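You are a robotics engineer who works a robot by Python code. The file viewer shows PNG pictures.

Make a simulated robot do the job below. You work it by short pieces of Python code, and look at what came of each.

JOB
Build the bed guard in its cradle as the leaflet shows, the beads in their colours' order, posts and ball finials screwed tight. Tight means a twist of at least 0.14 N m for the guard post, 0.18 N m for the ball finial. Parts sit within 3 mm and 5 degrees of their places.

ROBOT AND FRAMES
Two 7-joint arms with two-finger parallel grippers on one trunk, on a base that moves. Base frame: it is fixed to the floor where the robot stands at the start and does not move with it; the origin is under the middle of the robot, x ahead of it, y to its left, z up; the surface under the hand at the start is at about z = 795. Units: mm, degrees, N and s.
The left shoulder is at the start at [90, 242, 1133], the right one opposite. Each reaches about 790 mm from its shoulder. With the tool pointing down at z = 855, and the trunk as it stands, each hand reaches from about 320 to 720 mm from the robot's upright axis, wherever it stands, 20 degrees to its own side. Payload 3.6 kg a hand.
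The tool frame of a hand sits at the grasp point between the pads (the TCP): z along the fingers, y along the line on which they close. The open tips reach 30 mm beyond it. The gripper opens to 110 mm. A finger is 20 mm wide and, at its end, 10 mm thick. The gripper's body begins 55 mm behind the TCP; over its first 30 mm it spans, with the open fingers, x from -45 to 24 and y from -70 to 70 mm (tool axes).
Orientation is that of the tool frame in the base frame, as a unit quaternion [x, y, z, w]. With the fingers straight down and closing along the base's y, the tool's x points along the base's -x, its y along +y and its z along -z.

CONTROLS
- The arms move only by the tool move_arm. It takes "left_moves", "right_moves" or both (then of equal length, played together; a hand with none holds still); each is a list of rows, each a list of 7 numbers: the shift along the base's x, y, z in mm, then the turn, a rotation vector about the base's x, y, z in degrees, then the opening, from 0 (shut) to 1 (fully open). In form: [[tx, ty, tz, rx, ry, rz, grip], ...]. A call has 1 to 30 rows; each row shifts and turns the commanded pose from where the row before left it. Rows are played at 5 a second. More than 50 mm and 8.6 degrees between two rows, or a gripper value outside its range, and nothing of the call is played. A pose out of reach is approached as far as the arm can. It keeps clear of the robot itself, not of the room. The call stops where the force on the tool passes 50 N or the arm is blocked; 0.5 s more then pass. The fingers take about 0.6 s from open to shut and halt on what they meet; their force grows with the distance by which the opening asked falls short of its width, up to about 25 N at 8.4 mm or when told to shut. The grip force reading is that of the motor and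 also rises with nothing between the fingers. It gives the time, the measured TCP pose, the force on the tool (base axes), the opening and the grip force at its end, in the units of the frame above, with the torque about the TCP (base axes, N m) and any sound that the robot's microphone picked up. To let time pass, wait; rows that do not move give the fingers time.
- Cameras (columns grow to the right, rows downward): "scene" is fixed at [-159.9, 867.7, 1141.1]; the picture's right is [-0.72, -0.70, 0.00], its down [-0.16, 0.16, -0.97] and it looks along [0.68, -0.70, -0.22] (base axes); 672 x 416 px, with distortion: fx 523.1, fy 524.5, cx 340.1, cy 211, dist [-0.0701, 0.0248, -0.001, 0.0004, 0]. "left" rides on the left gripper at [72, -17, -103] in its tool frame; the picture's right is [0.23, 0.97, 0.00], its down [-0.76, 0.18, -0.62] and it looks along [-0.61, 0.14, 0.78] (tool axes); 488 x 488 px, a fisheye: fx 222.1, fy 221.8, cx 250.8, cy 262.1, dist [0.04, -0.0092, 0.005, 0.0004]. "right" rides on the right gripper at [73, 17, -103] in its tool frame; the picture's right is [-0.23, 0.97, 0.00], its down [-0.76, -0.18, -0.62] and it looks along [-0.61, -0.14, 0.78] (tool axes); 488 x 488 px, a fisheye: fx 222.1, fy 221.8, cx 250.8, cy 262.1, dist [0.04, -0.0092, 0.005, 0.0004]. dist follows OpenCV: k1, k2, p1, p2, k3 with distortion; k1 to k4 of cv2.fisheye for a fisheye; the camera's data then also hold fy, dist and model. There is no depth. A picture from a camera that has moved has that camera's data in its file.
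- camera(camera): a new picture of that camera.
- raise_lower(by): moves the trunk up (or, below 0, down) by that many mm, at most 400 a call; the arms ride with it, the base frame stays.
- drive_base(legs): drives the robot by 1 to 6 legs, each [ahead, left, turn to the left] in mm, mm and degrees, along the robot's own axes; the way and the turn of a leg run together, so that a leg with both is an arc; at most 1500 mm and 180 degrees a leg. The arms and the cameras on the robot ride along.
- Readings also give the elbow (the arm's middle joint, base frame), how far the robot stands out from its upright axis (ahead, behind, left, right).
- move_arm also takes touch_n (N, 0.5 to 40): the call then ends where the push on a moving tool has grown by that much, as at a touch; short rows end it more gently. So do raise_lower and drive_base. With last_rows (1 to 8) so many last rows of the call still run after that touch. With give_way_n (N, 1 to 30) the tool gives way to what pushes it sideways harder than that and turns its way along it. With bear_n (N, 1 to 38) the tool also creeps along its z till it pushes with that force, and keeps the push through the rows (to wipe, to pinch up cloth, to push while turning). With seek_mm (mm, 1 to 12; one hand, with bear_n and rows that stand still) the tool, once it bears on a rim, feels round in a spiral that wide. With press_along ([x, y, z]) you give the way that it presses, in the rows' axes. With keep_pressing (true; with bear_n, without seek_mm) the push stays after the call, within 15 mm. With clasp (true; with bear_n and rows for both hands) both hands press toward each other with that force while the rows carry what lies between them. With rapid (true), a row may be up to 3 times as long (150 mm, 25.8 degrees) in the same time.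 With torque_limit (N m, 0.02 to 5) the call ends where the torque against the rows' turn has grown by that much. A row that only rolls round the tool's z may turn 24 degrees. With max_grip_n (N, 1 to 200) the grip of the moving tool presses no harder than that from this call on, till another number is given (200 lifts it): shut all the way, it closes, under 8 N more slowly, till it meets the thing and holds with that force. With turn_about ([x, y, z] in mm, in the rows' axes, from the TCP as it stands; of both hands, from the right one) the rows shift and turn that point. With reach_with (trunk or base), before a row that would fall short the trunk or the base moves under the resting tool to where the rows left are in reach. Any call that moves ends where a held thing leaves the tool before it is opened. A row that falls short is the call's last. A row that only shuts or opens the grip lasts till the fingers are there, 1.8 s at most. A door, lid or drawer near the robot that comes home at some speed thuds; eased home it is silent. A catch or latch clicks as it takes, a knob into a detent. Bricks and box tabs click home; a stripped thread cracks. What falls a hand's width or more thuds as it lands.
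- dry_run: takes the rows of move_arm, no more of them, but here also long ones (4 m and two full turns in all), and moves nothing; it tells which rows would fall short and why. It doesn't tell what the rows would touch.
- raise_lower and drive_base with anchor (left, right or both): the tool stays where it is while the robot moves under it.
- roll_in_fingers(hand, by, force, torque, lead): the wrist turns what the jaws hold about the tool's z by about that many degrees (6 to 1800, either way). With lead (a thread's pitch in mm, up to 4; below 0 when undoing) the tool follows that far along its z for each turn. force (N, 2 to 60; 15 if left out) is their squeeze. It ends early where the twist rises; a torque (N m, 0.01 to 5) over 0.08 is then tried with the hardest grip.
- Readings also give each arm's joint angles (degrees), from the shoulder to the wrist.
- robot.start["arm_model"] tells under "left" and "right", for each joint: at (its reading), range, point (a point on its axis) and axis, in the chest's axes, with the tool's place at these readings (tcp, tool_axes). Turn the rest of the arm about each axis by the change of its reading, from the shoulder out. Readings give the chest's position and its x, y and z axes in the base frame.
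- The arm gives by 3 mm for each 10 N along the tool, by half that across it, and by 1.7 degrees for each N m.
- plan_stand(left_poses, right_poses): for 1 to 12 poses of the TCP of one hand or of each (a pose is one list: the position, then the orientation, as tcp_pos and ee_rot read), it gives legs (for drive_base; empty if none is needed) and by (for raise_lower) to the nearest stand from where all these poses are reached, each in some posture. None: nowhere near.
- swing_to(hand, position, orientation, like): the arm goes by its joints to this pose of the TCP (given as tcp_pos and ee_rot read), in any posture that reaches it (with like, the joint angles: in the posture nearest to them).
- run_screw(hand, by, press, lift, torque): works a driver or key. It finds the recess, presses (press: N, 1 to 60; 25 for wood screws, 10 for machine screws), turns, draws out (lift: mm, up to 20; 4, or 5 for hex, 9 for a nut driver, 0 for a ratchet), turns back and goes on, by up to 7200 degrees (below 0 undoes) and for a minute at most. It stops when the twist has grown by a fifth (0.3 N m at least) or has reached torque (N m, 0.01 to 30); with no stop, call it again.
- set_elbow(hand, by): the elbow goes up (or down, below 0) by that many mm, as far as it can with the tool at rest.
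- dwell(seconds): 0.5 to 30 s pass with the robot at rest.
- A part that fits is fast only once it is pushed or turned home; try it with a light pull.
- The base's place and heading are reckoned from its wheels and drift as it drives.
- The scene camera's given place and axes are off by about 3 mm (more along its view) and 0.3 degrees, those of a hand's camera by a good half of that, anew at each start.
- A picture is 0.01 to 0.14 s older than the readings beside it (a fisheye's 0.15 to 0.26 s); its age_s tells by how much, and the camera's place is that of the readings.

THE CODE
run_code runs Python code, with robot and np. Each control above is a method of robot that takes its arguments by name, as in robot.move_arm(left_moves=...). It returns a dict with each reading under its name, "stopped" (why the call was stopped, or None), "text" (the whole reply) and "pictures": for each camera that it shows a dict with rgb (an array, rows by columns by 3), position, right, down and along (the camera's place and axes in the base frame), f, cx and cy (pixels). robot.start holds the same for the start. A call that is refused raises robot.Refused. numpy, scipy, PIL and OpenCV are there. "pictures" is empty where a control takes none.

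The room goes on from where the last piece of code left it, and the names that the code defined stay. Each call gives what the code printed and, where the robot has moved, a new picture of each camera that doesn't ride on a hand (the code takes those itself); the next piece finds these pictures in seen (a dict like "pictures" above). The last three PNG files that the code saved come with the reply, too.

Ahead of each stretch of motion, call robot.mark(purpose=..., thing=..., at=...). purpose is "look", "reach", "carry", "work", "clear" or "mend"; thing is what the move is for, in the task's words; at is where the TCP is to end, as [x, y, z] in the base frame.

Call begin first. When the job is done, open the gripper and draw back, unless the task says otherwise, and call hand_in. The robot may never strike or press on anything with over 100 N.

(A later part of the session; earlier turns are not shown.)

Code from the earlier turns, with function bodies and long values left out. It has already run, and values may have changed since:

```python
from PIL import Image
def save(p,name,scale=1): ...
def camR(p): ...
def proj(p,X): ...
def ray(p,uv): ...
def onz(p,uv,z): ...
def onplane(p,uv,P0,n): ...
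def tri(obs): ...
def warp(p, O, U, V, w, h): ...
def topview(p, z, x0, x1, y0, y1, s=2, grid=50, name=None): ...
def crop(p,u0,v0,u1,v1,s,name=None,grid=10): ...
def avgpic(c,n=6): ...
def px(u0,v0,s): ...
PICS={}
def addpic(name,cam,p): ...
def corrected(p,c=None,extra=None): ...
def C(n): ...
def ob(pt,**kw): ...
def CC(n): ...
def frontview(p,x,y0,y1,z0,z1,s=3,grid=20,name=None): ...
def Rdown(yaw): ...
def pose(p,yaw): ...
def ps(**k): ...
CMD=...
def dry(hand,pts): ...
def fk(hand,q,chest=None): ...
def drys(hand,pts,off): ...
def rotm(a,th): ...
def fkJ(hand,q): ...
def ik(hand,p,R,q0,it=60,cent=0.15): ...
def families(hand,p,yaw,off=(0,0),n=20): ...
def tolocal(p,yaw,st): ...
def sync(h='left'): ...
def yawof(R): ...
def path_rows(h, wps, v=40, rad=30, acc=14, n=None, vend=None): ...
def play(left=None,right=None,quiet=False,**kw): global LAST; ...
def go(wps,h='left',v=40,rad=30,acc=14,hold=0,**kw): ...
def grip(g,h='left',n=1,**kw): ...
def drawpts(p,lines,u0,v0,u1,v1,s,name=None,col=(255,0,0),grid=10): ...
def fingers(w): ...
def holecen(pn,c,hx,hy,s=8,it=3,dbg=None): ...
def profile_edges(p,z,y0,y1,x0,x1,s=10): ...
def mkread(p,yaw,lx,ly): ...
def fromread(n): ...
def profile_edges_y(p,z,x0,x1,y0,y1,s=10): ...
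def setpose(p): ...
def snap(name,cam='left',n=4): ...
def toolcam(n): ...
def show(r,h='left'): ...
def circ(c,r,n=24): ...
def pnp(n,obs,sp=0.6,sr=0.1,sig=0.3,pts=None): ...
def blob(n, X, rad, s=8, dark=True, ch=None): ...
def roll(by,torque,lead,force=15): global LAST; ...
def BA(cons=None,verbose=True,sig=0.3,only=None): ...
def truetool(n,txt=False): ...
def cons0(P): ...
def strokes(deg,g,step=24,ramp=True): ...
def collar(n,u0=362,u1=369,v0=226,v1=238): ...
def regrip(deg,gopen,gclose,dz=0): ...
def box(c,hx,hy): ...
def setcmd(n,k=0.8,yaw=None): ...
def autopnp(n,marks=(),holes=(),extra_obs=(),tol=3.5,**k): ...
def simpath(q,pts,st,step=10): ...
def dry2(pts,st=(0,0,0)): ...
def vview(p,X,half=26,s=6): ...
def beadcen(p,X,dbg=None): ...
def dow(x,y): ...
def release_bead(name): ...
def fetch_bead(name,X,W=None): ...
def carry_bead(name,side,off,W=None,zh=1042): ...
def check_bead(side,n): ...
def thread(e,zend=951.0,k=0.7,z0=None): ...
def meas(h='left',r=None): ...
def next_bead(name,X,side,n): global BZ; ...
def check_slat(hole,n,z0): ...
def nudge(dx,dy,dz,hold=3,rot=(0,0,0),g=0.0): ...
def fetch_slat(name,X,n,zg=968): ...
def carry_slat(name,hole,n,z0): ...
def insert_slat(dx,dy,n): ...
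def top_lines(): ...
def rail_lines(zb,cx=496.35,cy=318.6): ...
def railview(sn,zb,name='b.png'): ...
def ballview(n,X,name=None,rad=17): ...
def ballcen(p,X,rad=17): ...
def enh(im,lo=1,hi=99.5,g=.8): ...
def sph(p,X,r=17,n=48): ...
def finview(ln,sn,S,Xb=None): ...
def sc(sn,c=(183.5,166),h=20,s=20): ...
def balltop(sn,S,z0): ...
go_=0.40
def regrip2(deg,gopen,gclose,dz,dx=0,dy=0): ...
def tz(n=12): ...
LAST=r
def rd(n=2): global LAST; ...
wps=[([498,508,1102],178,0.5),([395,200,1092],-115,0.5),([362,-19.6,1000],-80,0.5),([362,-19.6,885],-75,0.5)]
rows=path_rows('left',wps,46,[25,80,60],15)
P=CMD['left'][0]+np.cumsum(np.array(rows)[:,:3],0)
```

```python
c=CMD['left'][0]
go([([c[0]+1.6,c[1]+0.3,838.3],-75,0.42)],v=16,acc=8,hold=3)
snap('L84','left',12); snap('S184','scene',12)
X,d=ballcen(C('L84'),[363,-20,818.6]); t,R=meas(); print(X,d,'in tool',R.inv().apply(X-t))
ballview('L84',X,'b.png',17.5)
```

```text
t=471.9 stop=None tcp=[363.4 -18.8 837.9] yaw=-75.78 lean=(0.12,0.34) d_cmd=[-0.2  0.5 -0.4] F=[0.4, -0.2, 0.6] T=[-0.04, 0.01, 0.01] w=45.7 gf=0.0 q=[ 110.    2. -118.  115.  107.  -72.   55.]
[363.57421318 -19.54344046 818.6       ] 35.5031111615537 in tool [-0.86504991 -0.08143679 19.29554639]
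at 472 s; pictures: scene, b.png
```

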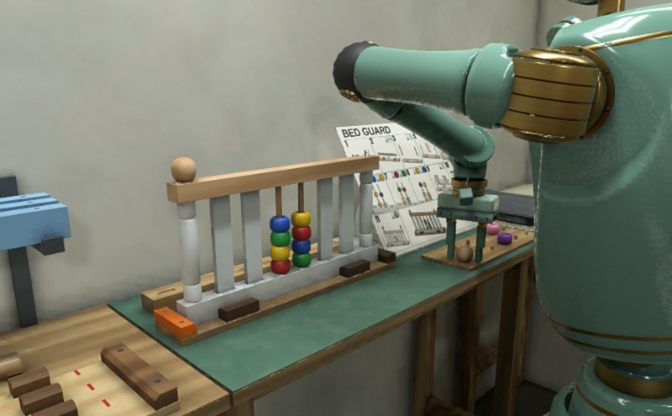

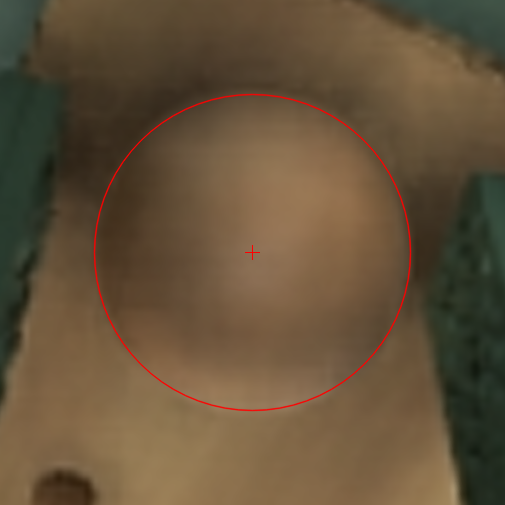

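```python
g=0.25
grip(g,n=2)
robot.mark(purpose='carry',thing='ball finial',at=[496.2,129.1,1054])
wps=[([364,-18,960],-45,g),([440,66,1104],15,g),([496.2,129.1,1076],38,g)]
rows=path_rows('left',wps,44,[60,45],14); print(len(rows))
P=CMD['left'][0]+np.cumsum(np.array(rows)[:,:3],0); print(np.round(np.c_[P,np.cumsum(np.array(rows)[:,5])-75]).astype(int).tolist())
play(left=rows+[[0,0,0,0,0,0,g]]*4)
print(LAST['left_elbow'])
snap('L85','left',12); snap('S185','scene',30); save(PICS['L85'],'L85.png',2)
SR=[496.2,129.1,1014]
finview('L85','S185',SR)
```

```text
t=473.1 stop=None tcp=[363.7 -20.  837.4] yaw=-75.62 lean=(-0.04,0.32) d_cmd=[ 0.1 -0.7 -0.9] F=[0.6, 0.0, 0.8] T=[-0.03, 0.0, -0.01] w=33.5 gf=14.5 q=[ 110.    2. -118.  115.  107.  -72.   55.]
17
[[364, -19, 846, -73], [364, -19, 864, -69], [364, -19, 893, -62], [365, -17, 926, -53], [370, -11, 956, -45], [376, -4, 978, -37], [385, 5, 999, -29], [395, 17, 1019, -20], [406, 28, 1039, -12], [416, 40, 1059, -4], [427, 51, 1078, 4], [439, 65, 1090, 13], [455, 83, 1094, 21], [472, 102, 1088, 28], [485, 116, 1082, 33], [493, 125, 1078, 37], [496, 129, 1076, 38]]
t=477.6 stop=None tcp=[ 495.6  129.5 1074.3] yaw=37.56 lean=(-0.51,0.07) d_cmd=[-0.6  0.4 -1.7] F=[-0.2, 0.7, 0.4] T=[0.01, -0.01, -0.02] w=33.5 gf=14.3 q=[ 142.   29. -119.  103.  152.  -93.  126.]
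[330.8, 368.2, 1310.5]
at 478 s; pictures: scene, L85.png, b.png
```

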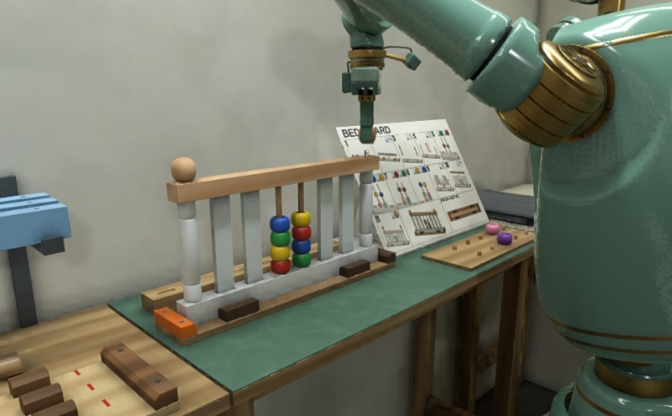

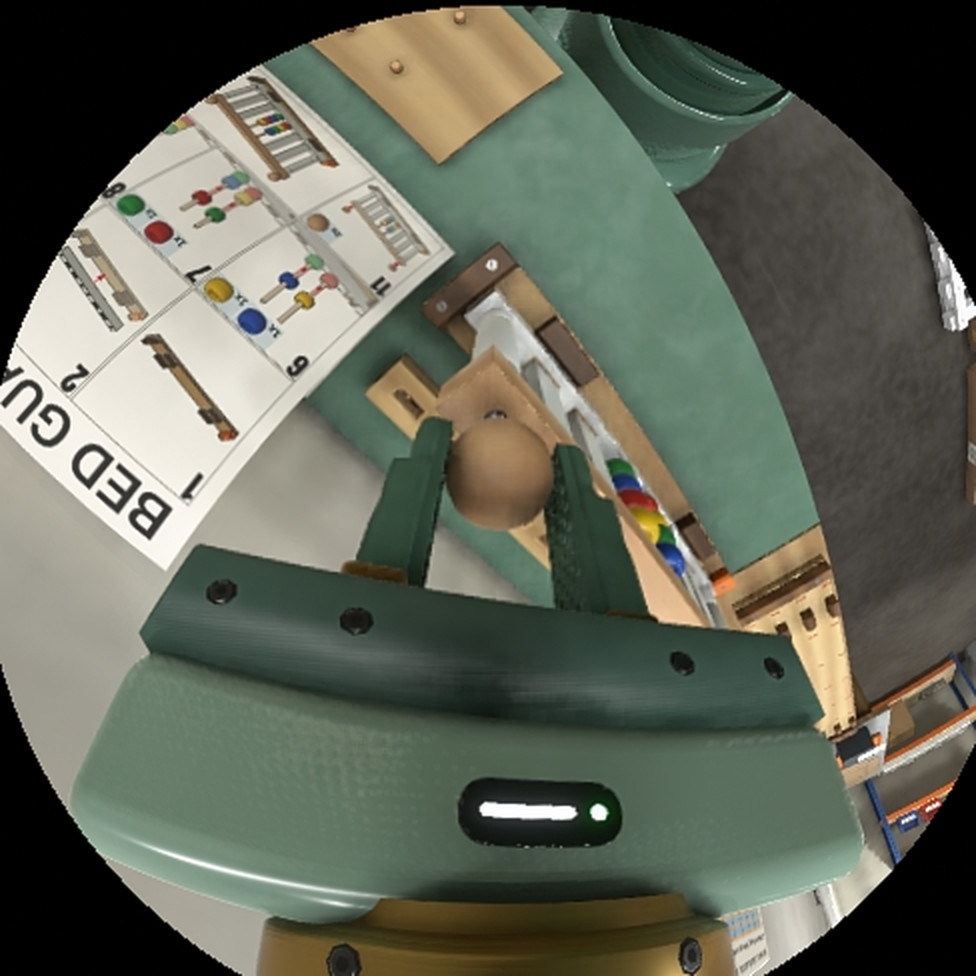

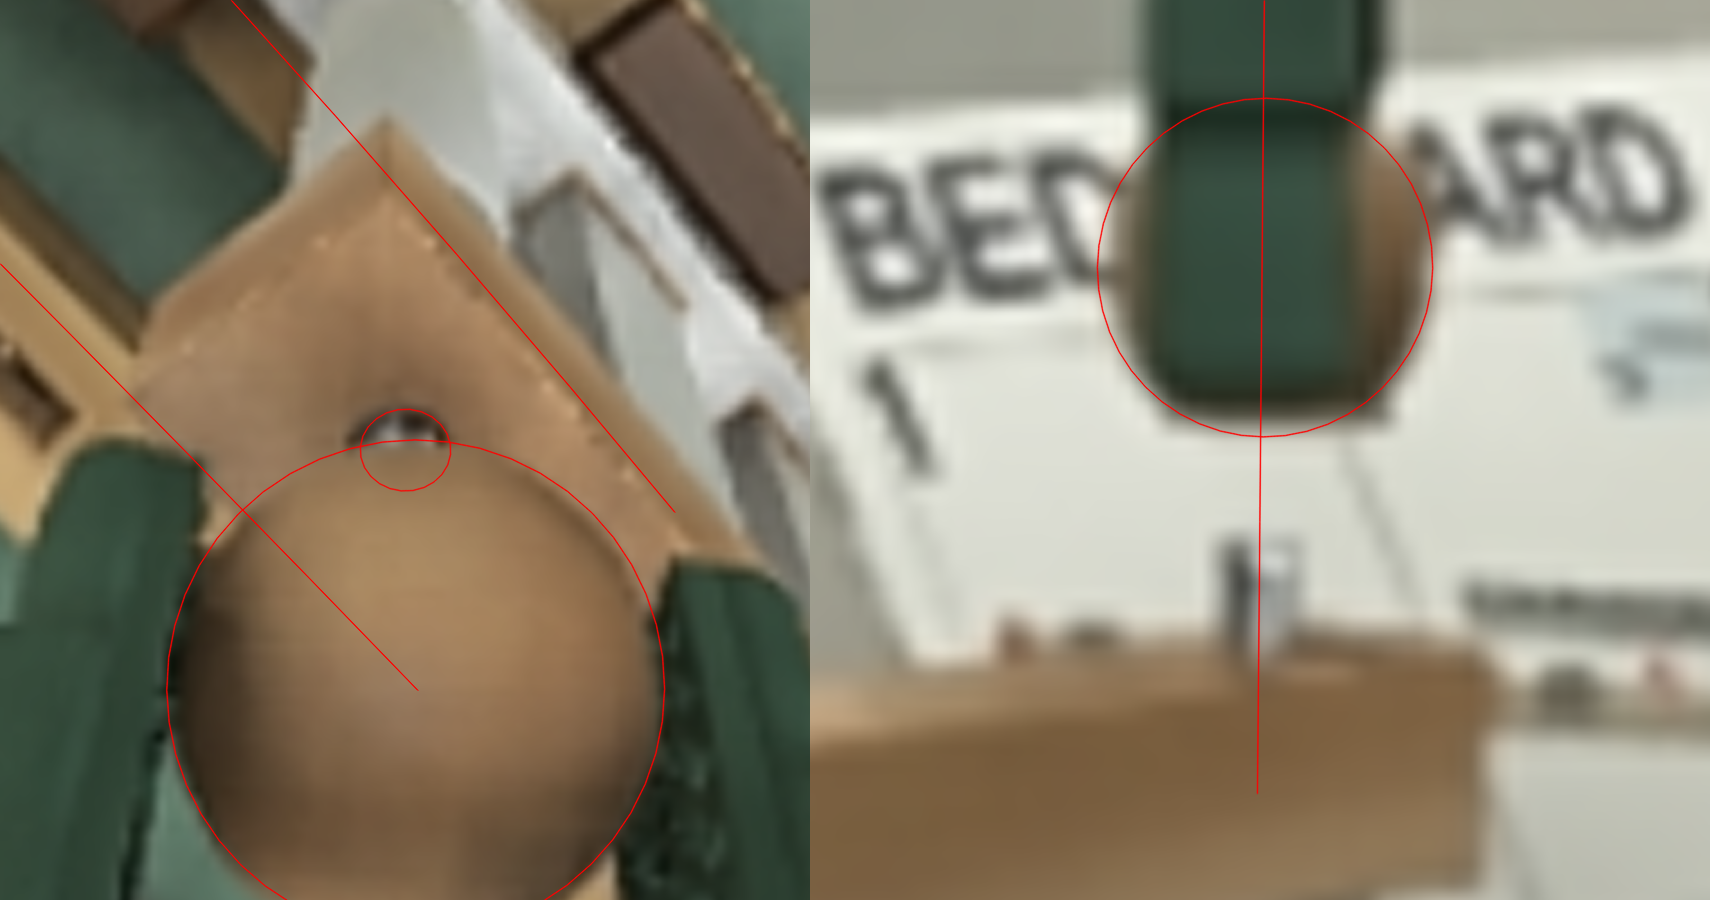

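```python
play(left=[[0.8,0.05,-4.5,0,0,0,g],[0.45,0.0,-4.5,0,0,0,g]]+[[0,0,0,0,0,0,g]]*3)
snap('L86','left',12); snap('S186','scene',40)
finview('L86','S186',SR)
```

```text
t=478.6 stop=None tcp=[ 497.   129.3 1065.9] yaw=37.56 lean=(-0.51,0.07) d_cmd=[-0.4  0.2 -1.1] F=[-0.9, -0.4, -0.3] T=[-0.03, 0.01, 0.03] w=33.5 gf=14.6 q=[ 141.   29. -119.  103.  150.  -92.  126.]
at 479 s; pictures: scene, b.png
```

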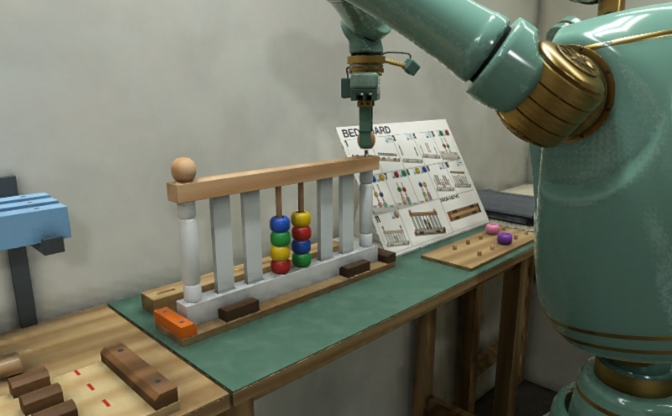

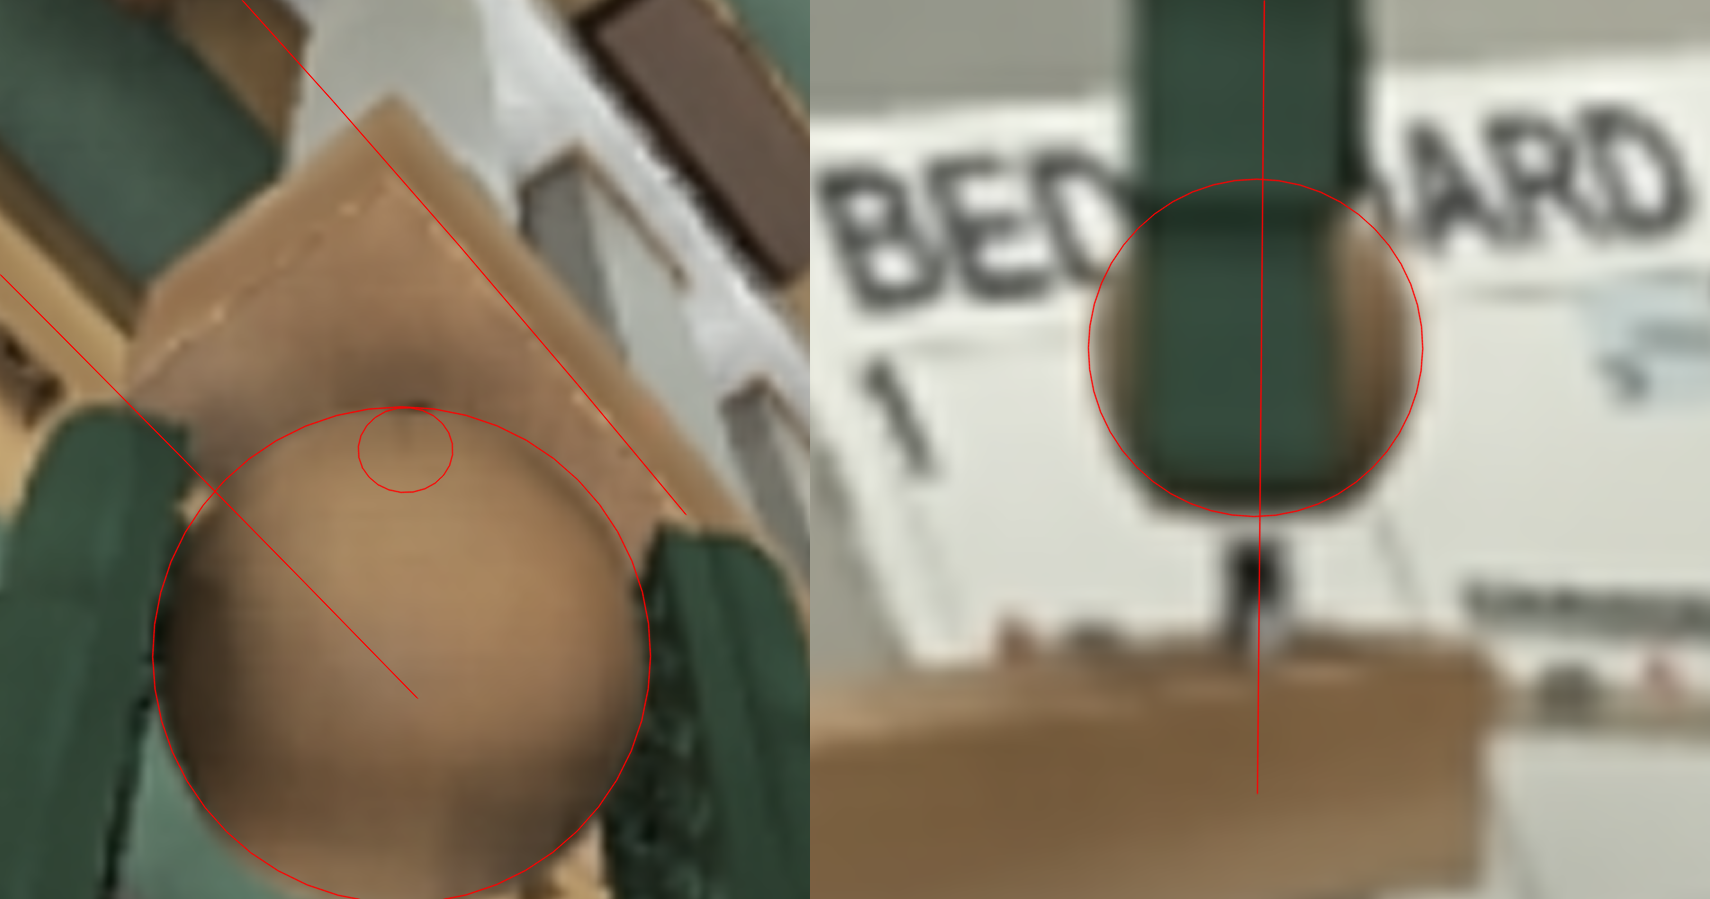

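```python
rows=[[-0.4,0.1,-1.5,0,0,0,g]]+[[0,0,-1.5,0,0,0,g]]*9
play(left=rows,touch_n=4)
snap('L87','left',12); snap('S187','scene',30)
finview('L87','S187',SR)
```

```text
t=480.6 stop=stopped in row 7 (left hand): the force on the tool changed by as much as was asked; the commanded pose now li tcp=[ 496.1  128.8 1054.1] yaw=37.56 lean=(-0.47,-0.04) d_cmd=[-0.9 -0.4  2.1] F=[0.4, -2.2, -0.4] T=[-0.07, -0.07, 0.0] w=33.5 gf=14.8 q=[ 140.   29. -120.  104.  148.  -90.  126.]
at 481 s; pictures: scene, b.png
```

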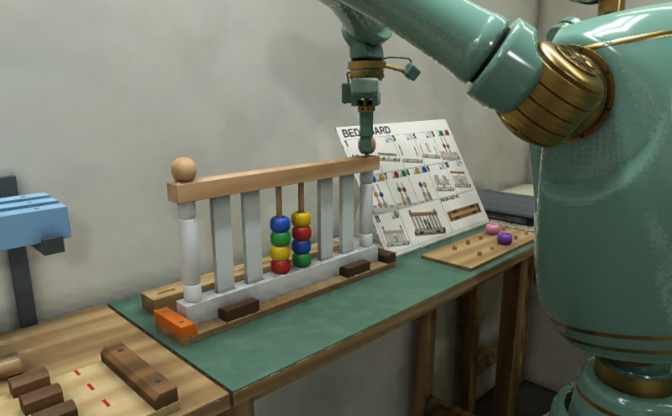

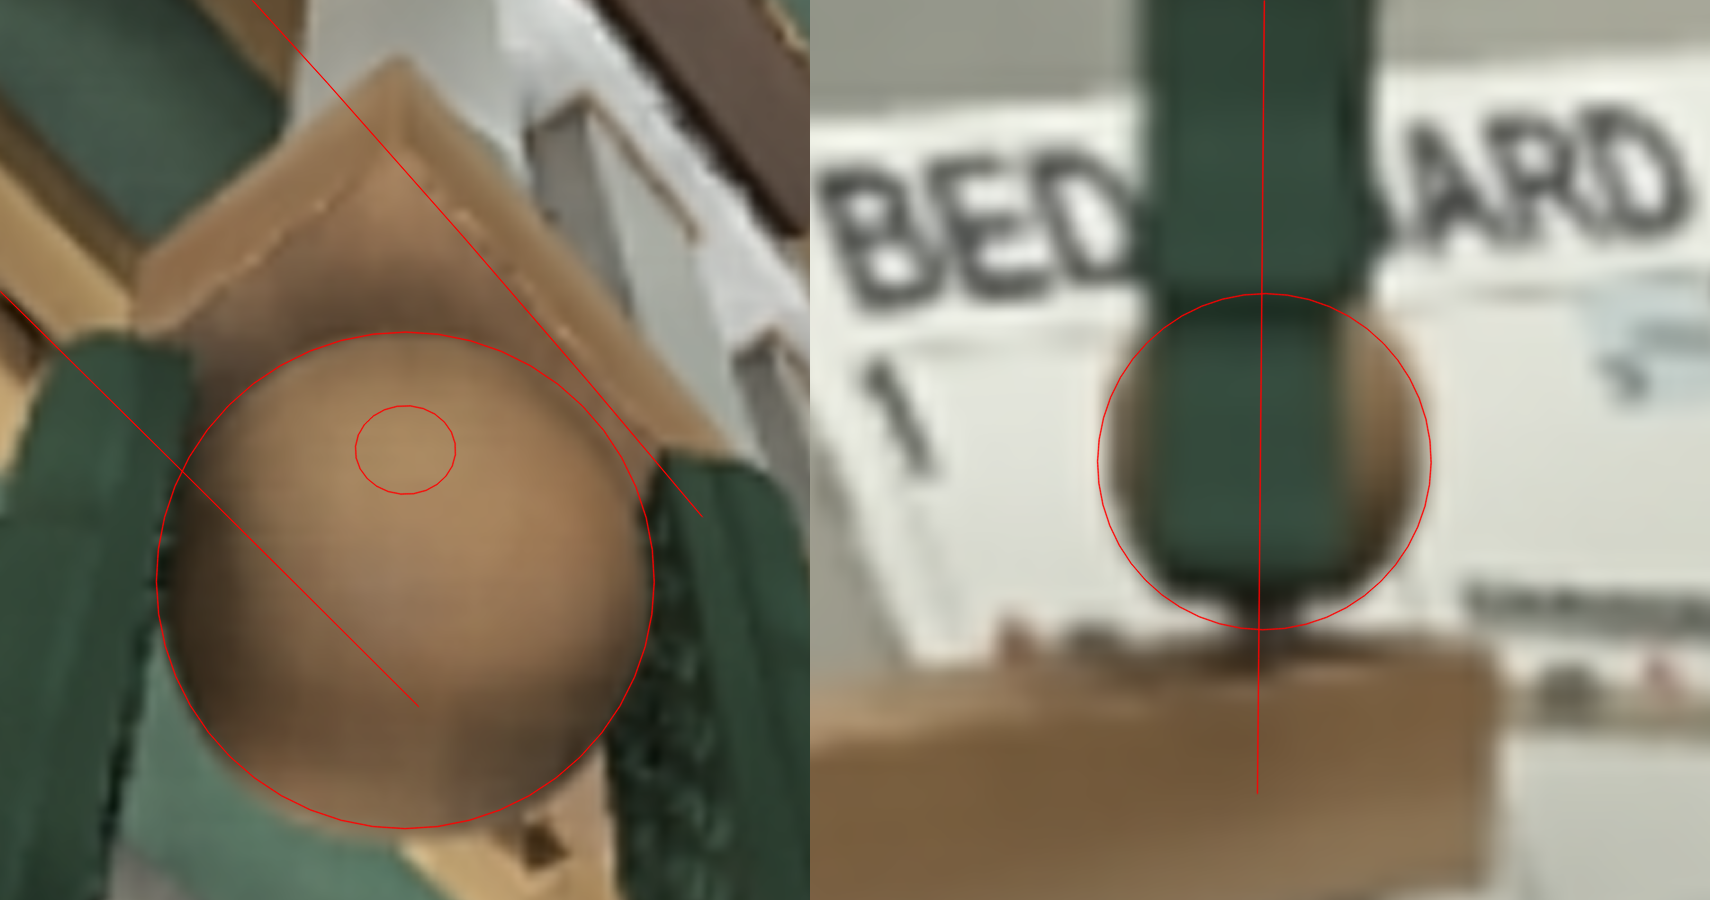

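```python
robot.mark(purpose='work',thing='ball finial',at=[496.2,129.1,1049])
TOT=0
r=play(left=[[0,0,0,0,0,0,g]]+strokes(-270,g),bear_n=3,torque_limit=0.11); TOT+=270
snap('S188','scene',20); print(TOT,'top',balltop('S188',SR,1053),LAST['left_elbow'])
if not r['stopped']:
    regrip2(270,go_,g,2.0)
    r=play(left=strokes(-270,g),bear_n=2.5,torque_limit=0.11); TOT+=270
    snap('S189','scene',20); print(TOT,'top',balltop('S189',SR,1052),LAST['left_elbow'])
    cR=tuple(proj(C('S189'),[496.2,129.1,1036]))
    Image.fromarray(np.hstack([sc('S188',cR),sc('S189',cR)])).save('c.png')
```

```text
t=483.9 stop=None tcp=[ 496.5  129.4 1055.8] yaw=127.28 lean=(0.05,-0.41) d_cmd=[0.4 0.6 1.7] F=[-0.7, -1.5, 1.8] T=[-0.03, 0.01, 0.03] w=33.5 gf=14.6 q=[  96.   30.  -62.  105.  156. -154.  -95.]
270 top 1052.0909010600963 [393.9, 373.6, 1122.3]
t=488.8 stop=None tcp=[ 495.8  130.5 1057.1] yaw=37.56 lean=(-0.22,-0.07) d_cmd=[-0.7  1.1 -0.7] F=[0.1, -3.4, 1.8] T=[-0.05, -0.01, 0.0] w=31.9 gf=12.3 q=[ 143.   28. -122.  104.  150.  -88.  124.]
t=491.8 stop=None tcp=[ 495.2  130.9 1055.6] yaw=127.43 lean=(-0.10,-0.46) d_cmd=[-1.3  1.5 -2.2] F=[-0.2, -4.4, 2.2] T=[-0.02, 0.01, 0.04] w=32.1 gf=12.4 q=[  97.   31.  -63.  105.  156. -151.  -96.]
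540 top 1050.5109010600968 [388.4, 374.7, 1124.1]
at 492 s; pictures: scene, c.png
```

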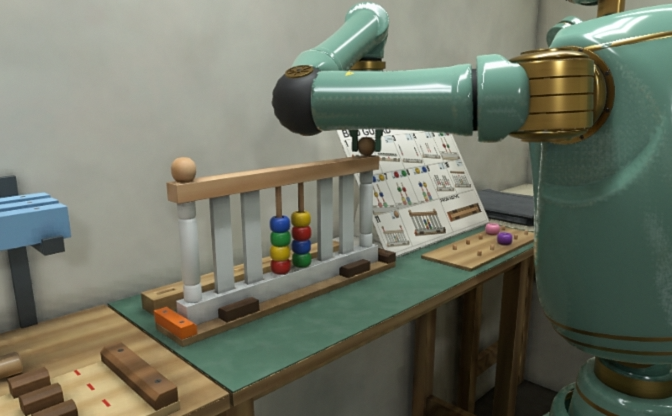

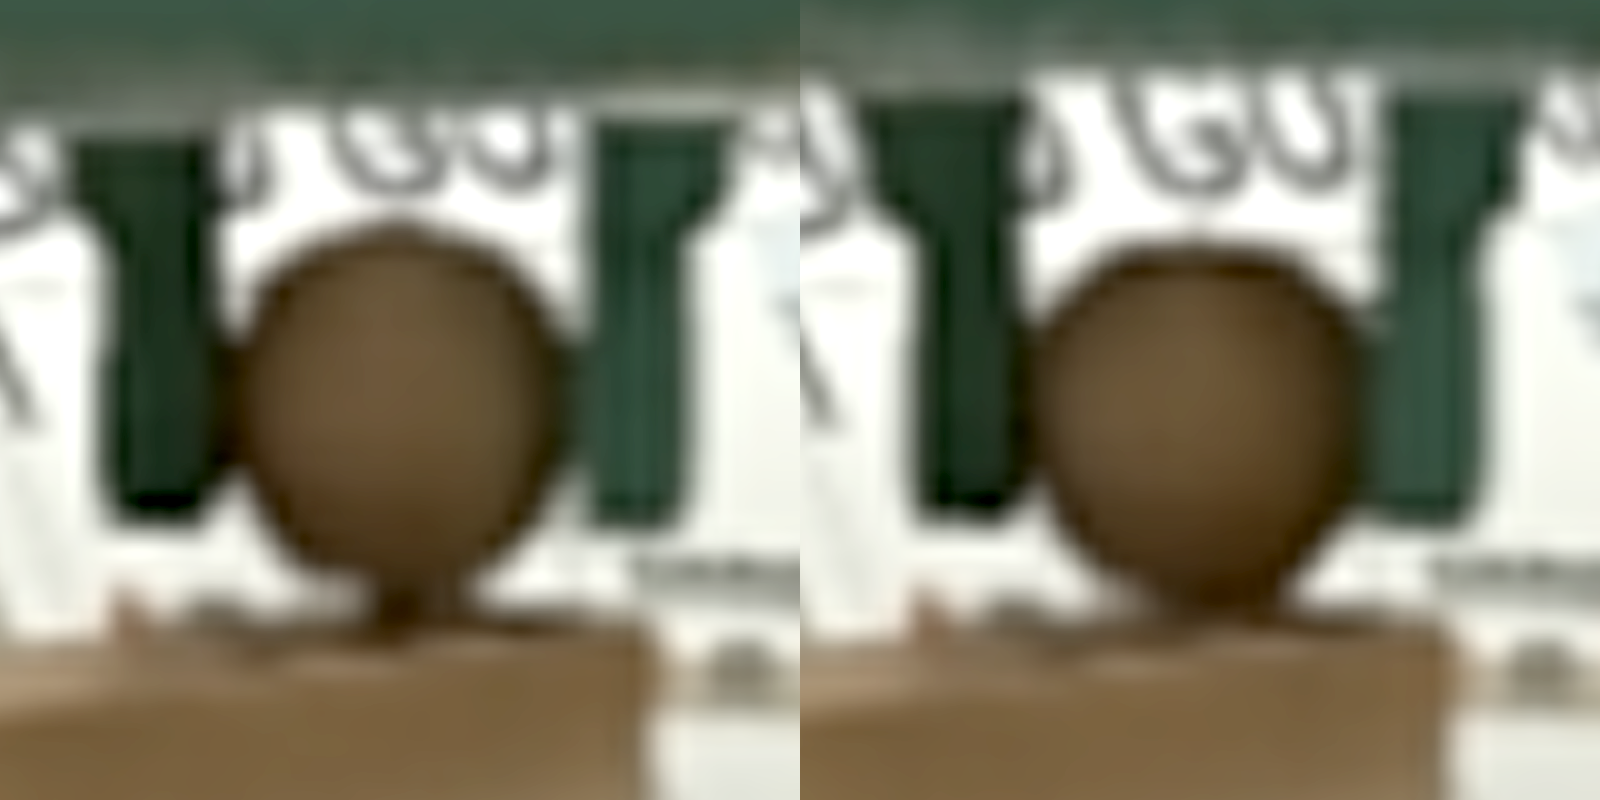

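```python
dy=-1.0; dz=-1.0
for i in range(3):
    regrip2(270,go_,g,dz,0.2 if i==0 else 0,dy)
    y0=yawof(meas()[1])
    r=play(left=strokes(-270,g,step=24 if i<2 else 20),bear_n=2.5,torque_limit=0.11); TOT+=(y0-yawof(meas()[1]))%360
    n=f'S190{i}'; snap(n,'scene',20); top=balltop(n,SR,1050); print(TOT,'top',top,LAST['left_elbow'])
    if r['stopped']: break
    F=np.array(r['left_ft_force']); dy=float(np.clip(F[1]*0.2,-.8,.8)) if abs(F[1])>2 else 0
    dz=float(np.clip(top+3.0-meas()[0][2],-1,3))
Image.fromarray(np.hstack([sc('S189',cR),sc(n,cR)])).save('c.png')
```

```text
t=496.6 stop=None tcp=[ 497.   129.1 1053.7] yaw=37.45 lean=(-0.29,0.14) d_cmd=[ 1.6 -0.8 -0.9] F=[0.2, -1.2, 0.6] T=[0.01, 0.0, 0.0] w=33.2 gf=16.1 q=[ 142.   28. -122.  104.  149.  -89.  124.]
t=499.6 stop=None tcp=[ 495.5  129.8 1052.5] yaw=127.18 lean=(0.26,-0.51) d_cmd=[ 0.1 -0.1 -2.1] F=[0.3, -3.1, 2.8] T=[-0.02, -0.06, 0.04] w=33.1 gf=15.3 q=[  96.   31.  -63.  105.  155. -152.  -96.]
810.2723388883398 top 1049.5809010600956 [391.7, 373.7, 1122.0]
t=503.7 stop=None tcp=[ 495.5  129.7 1052.2] yaw=37.56 lean=(-0.29,-0.22) d_cmd=[ 0.   0.5 -0.4] F=[0.3, -0.3, 0.0] T=[-0.06, -0.05, 0.03] w=32.3 gf=13.6 q=[ 142.   29. -122.  105.  149.  -88.  124.]
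t=506.9 stop=None tcp=[ 496.3  128.6 1051.5] yaw=127.02 lean=(0.00,-0.26) d_cmd=[ 0.8 -0.6 -1.1] F=[0.1, -2.4, 3.8] T=[0.0, 0.05, 0.05] w=32.1 gf=12.2 q=[  96.   30.  -63.  105.  155. -151.  -97.]
1080.806663334236 top 1049.1009010600962 [393.1, 372.2, 1120.6]
t=511.1 stop=None tcp=[ 496.5  129.7 1051. ] yaw=37.45 lean=(-0.11,-0.04) d_cmd=[ 0.2  1.6 -1.1] F=[0.4, 1.5, 0.8] T=[0.04, 0.0, -0.03] w=33.2 gf=15.7 q=[ 140.   29. -121.  105.  148.  -89.  125.]
t=514.6 stop=None tcp=[ 496.9  129.2 1049.1] yaw=127.28 lean=(0.05,-0.15) d_cmd=[ 0.6  1.1 -3. ] F=[-0.8, 0.2, -0.1] T=[-0.01, 0.0, 0.04] w=33.2 gf=15.3 q=[  96.   30.  -63.  105.  155. -152.  -96.]
1350.9764813141637 top 1048.6709010600966 [391.5, 374.2, 1119.6]
at 515 s; pictures: scene, c.png
```

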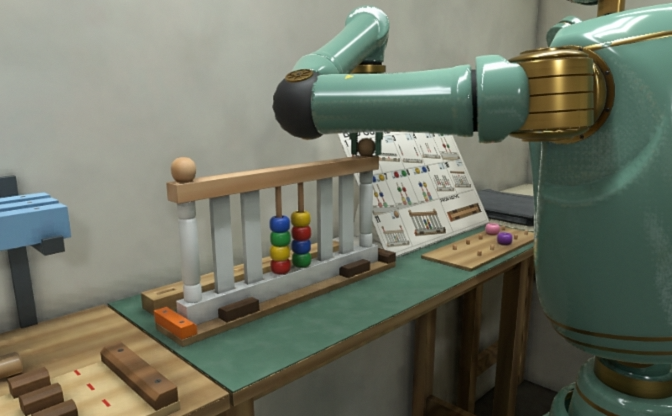

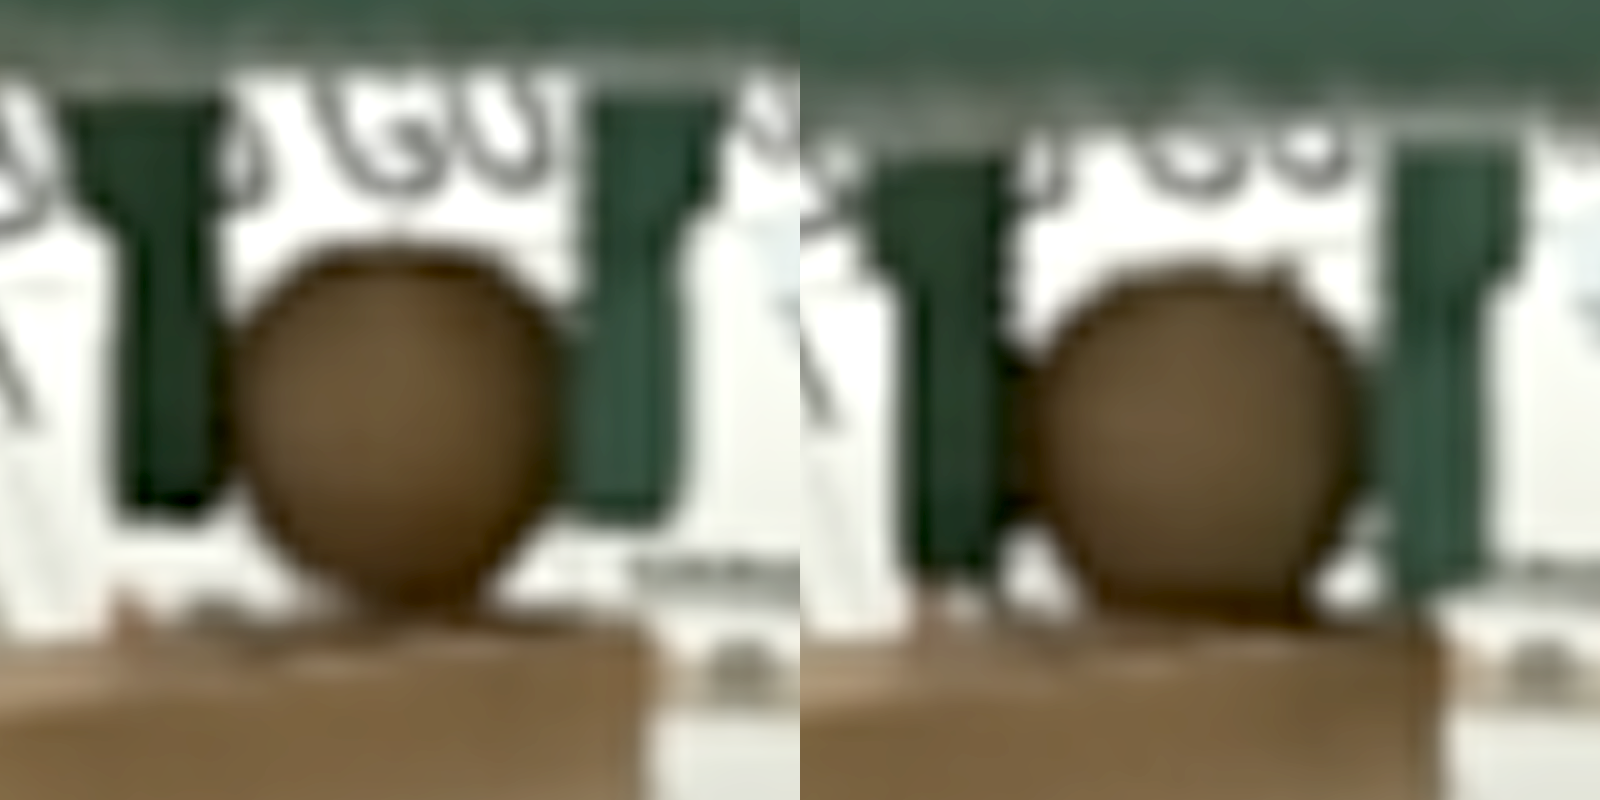

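```python
regrip2(270,go_,g,1.5)
y0=yawof(meas()[1])
r=play(left=strokes(-260,g,step=13),bear_n=2,torque_limit=0.09)
d=(y0-yawof(meas()[1]))%360; TOT+=d
n='S191'; snap(n,'scene',20); print(d,TOT,'top',balltop(n,SR,1048),LAST['left_elbow'])
Image.fromarray(np.hstack([sc('S1902',cR),sc(n,cR)])).save('c.png')
```

```text
t=518.8 stop=None tcp=[ 497.7  128.8 1051. ] yaw=37.34 lean=(-0.54,-0.18) d_cmd=[ 0.8 -0.4  0.4] F=[1.2, 0.1, -0.2] T=[-0.02, 0.01, 0.05] w=32.1 gf=11.6 q=[ 141.   28. -122.  104.  148.  -88.  124.]
t=521.2 stop=stopped in row 10 (left hand): the torque grew by the amount asked; the commanded pose is now the measured one tcp=[ 496.8  128.9 1050.7] yaw=-61.08 lean=(-0.08,0.31) d_cmd=[-0.1 -0.3  0.1] F=[0.5, -0.7, 2.6] T=[-0.08, -0.01, -0.17] w=32.2 gf=12.2 q=[ 124.   34.  -99.  105.  144. -109.   43.]
98.42401152280337 1449.400492836967 top 1047.8709010600955 [366.6, 387.9, 1235.6]
at 521 s; pictures: scene, c.png
```

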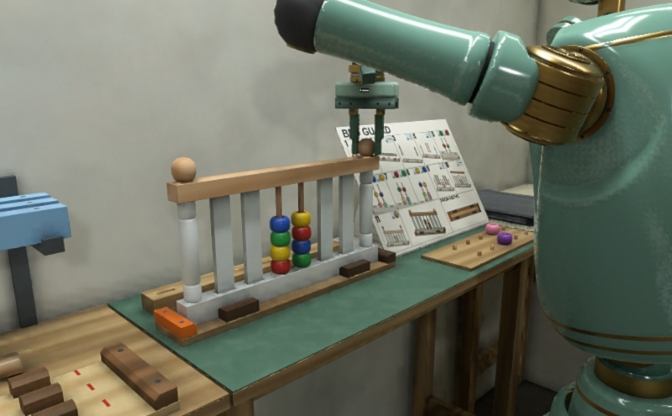

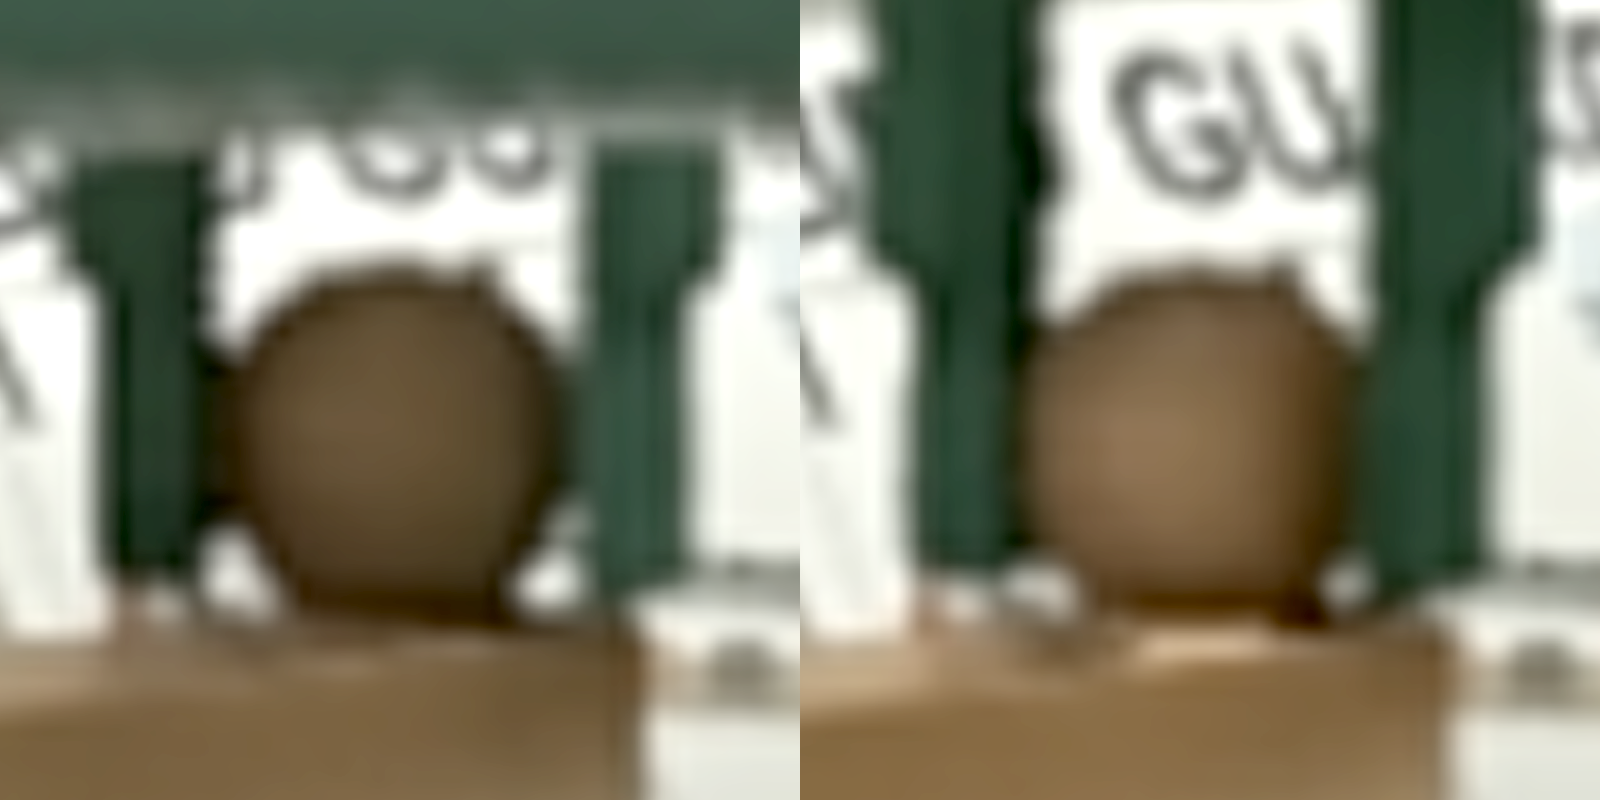

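```python
play(left=[[0,0,0,0,0,0,0]]+[[0,0,0,0,0,-1.5,0]]*12)
```

```text
t=524.0 stop=None tcp=[ 496.9  128.6 1050.7] yaw=-77.75 lean=(-0.12,0.39) d_cmd=[ 0.1 -0.3  0. ] F=[-0.7, 0.7, 1.7] T=[-0.03, 0.07, 0.42] w=31.8 gf=24.5 q=[ 121.   34.  -95.  104.  144. -112.   29.]
at 524 s; pictures: scene
```

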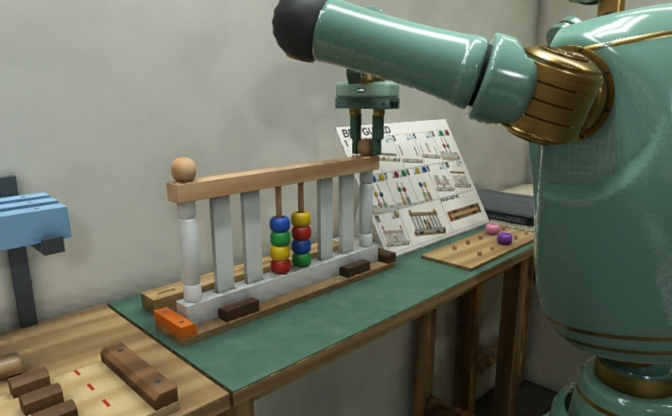

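```python
for i in range(2):
    r=robot.dwell(seconds=0.5); LAST=r; show(r)
snap('L92','left',10); save(PICS['L92'],'L92.png',2)
```

```text
t=524.5 stop=None tcp=[ 497.   128.6 1050.7] yaw=-77.98 lean=(-0.12,0.39) d_cmd=[ 0.2 -0.3  0. ] F=[-0.5, 0.4, 1.2] T=[0.05, 0.04, 0.29] w=31.8 gf=24.0 q=[ 121.   34.  -95.  104.  144. -112.   29.]
t=525.1 stop=None tcp=[ 497.   128.6 1050.7] yaw=-78.07 lean=(-0.12,0.39) d_cmd=[ 0.2 -0.3  0. ] F=[0.0, -0.7, 1.4] T=[-0.01, 0.02, 0.22] w=31.8 gf=24.7 q=[ 121.   34.  -95.  104.  144. -112.   28.]
at 525 s; pictures: scene, L92.png
```

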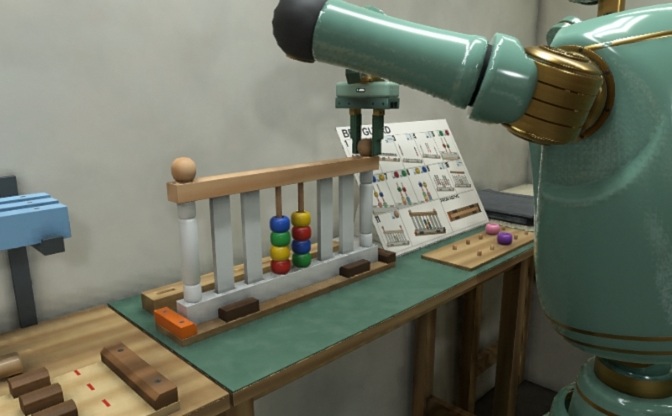

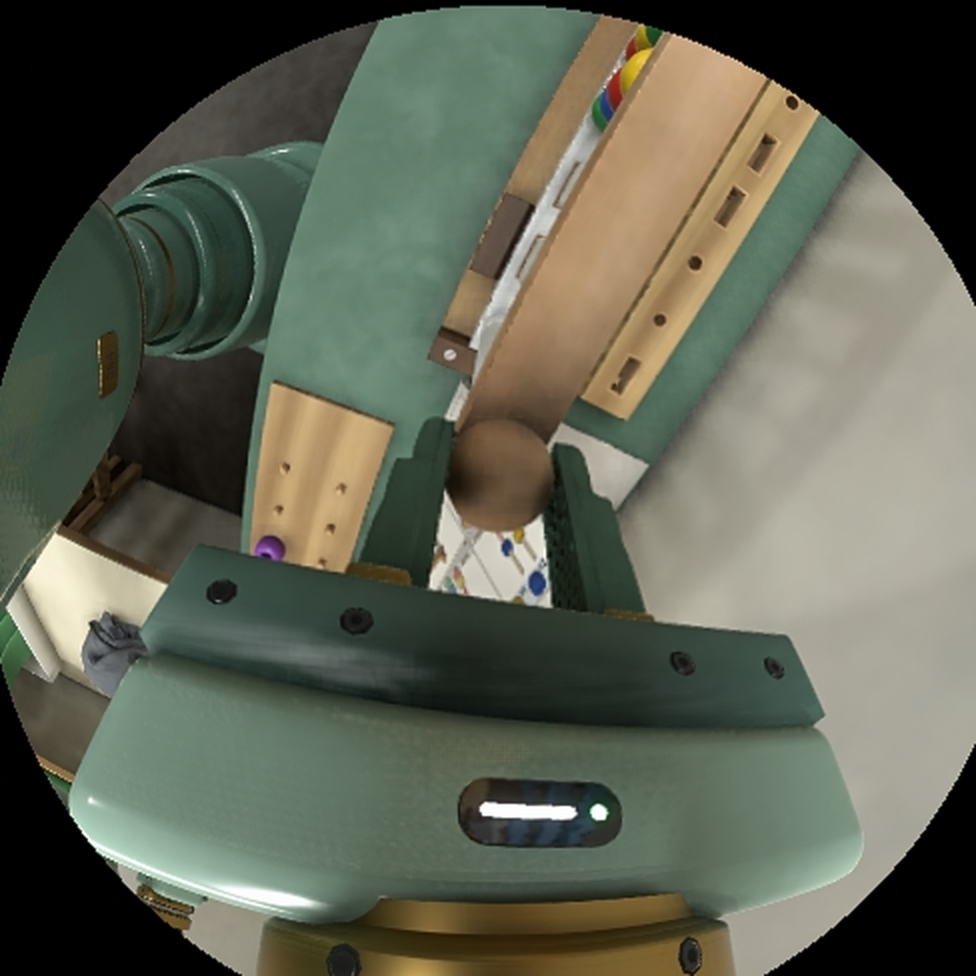

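```python
sync('left')
robot.mark(purpose='clear',thing='ball finial',at=[335,270,1125])
grip(0.5)
go([([497,128.6,1108],-78,0.6),([335,270,1125],-70,1.0)],v=36,rad=25,acc=14,hold=2)
print(LAST['left_elbow'])
snap('L93','left',16); snap('S193','scene',40); save(PICS['L93'],'L93.png',2)
Image.fromarray(crop(PICS['S193'],130,110,550,360,3.6,None,grid=0)).save('S193.png')
```

```text
t=525.6 stop=None tcp=[ 498.1  128.3 1050. ] yaw=-78.39 lean=(-0.12,0.39) d_cmd=[ 1.1 -0.3 -0.7] F=[-0.3, -0.1, -0.1] T=[0.02, 0.03, 0.02] w=55.0 gf=0.0 q=[ 120.   34.  -95.  104.  144. -113.   28.]
t=527.9 stop=None tcp=[ 351.9  256.8 1120.1] yaw=-71.20 lean=(0.44,-0.17) d_cmd=[ 16.9 -13.2  -4.9] F=[0.9, -0.4, -0.1] T=[0.01, 0.03, -0.03] w=107.9 gf=0.1 q=[ 169.   61. -126.  133.  163. -110.   26.]
   | left hand out of reach, approached as far as the arm can: row 9 (row 9: joint 1, 5 at its end (1 is at the shoulder); short by 13.0 mm and 0.0 degrees)
[188.5, 500.2, 1283.1]
at 528 s; pictures: scene, L93.png, S193.png
```

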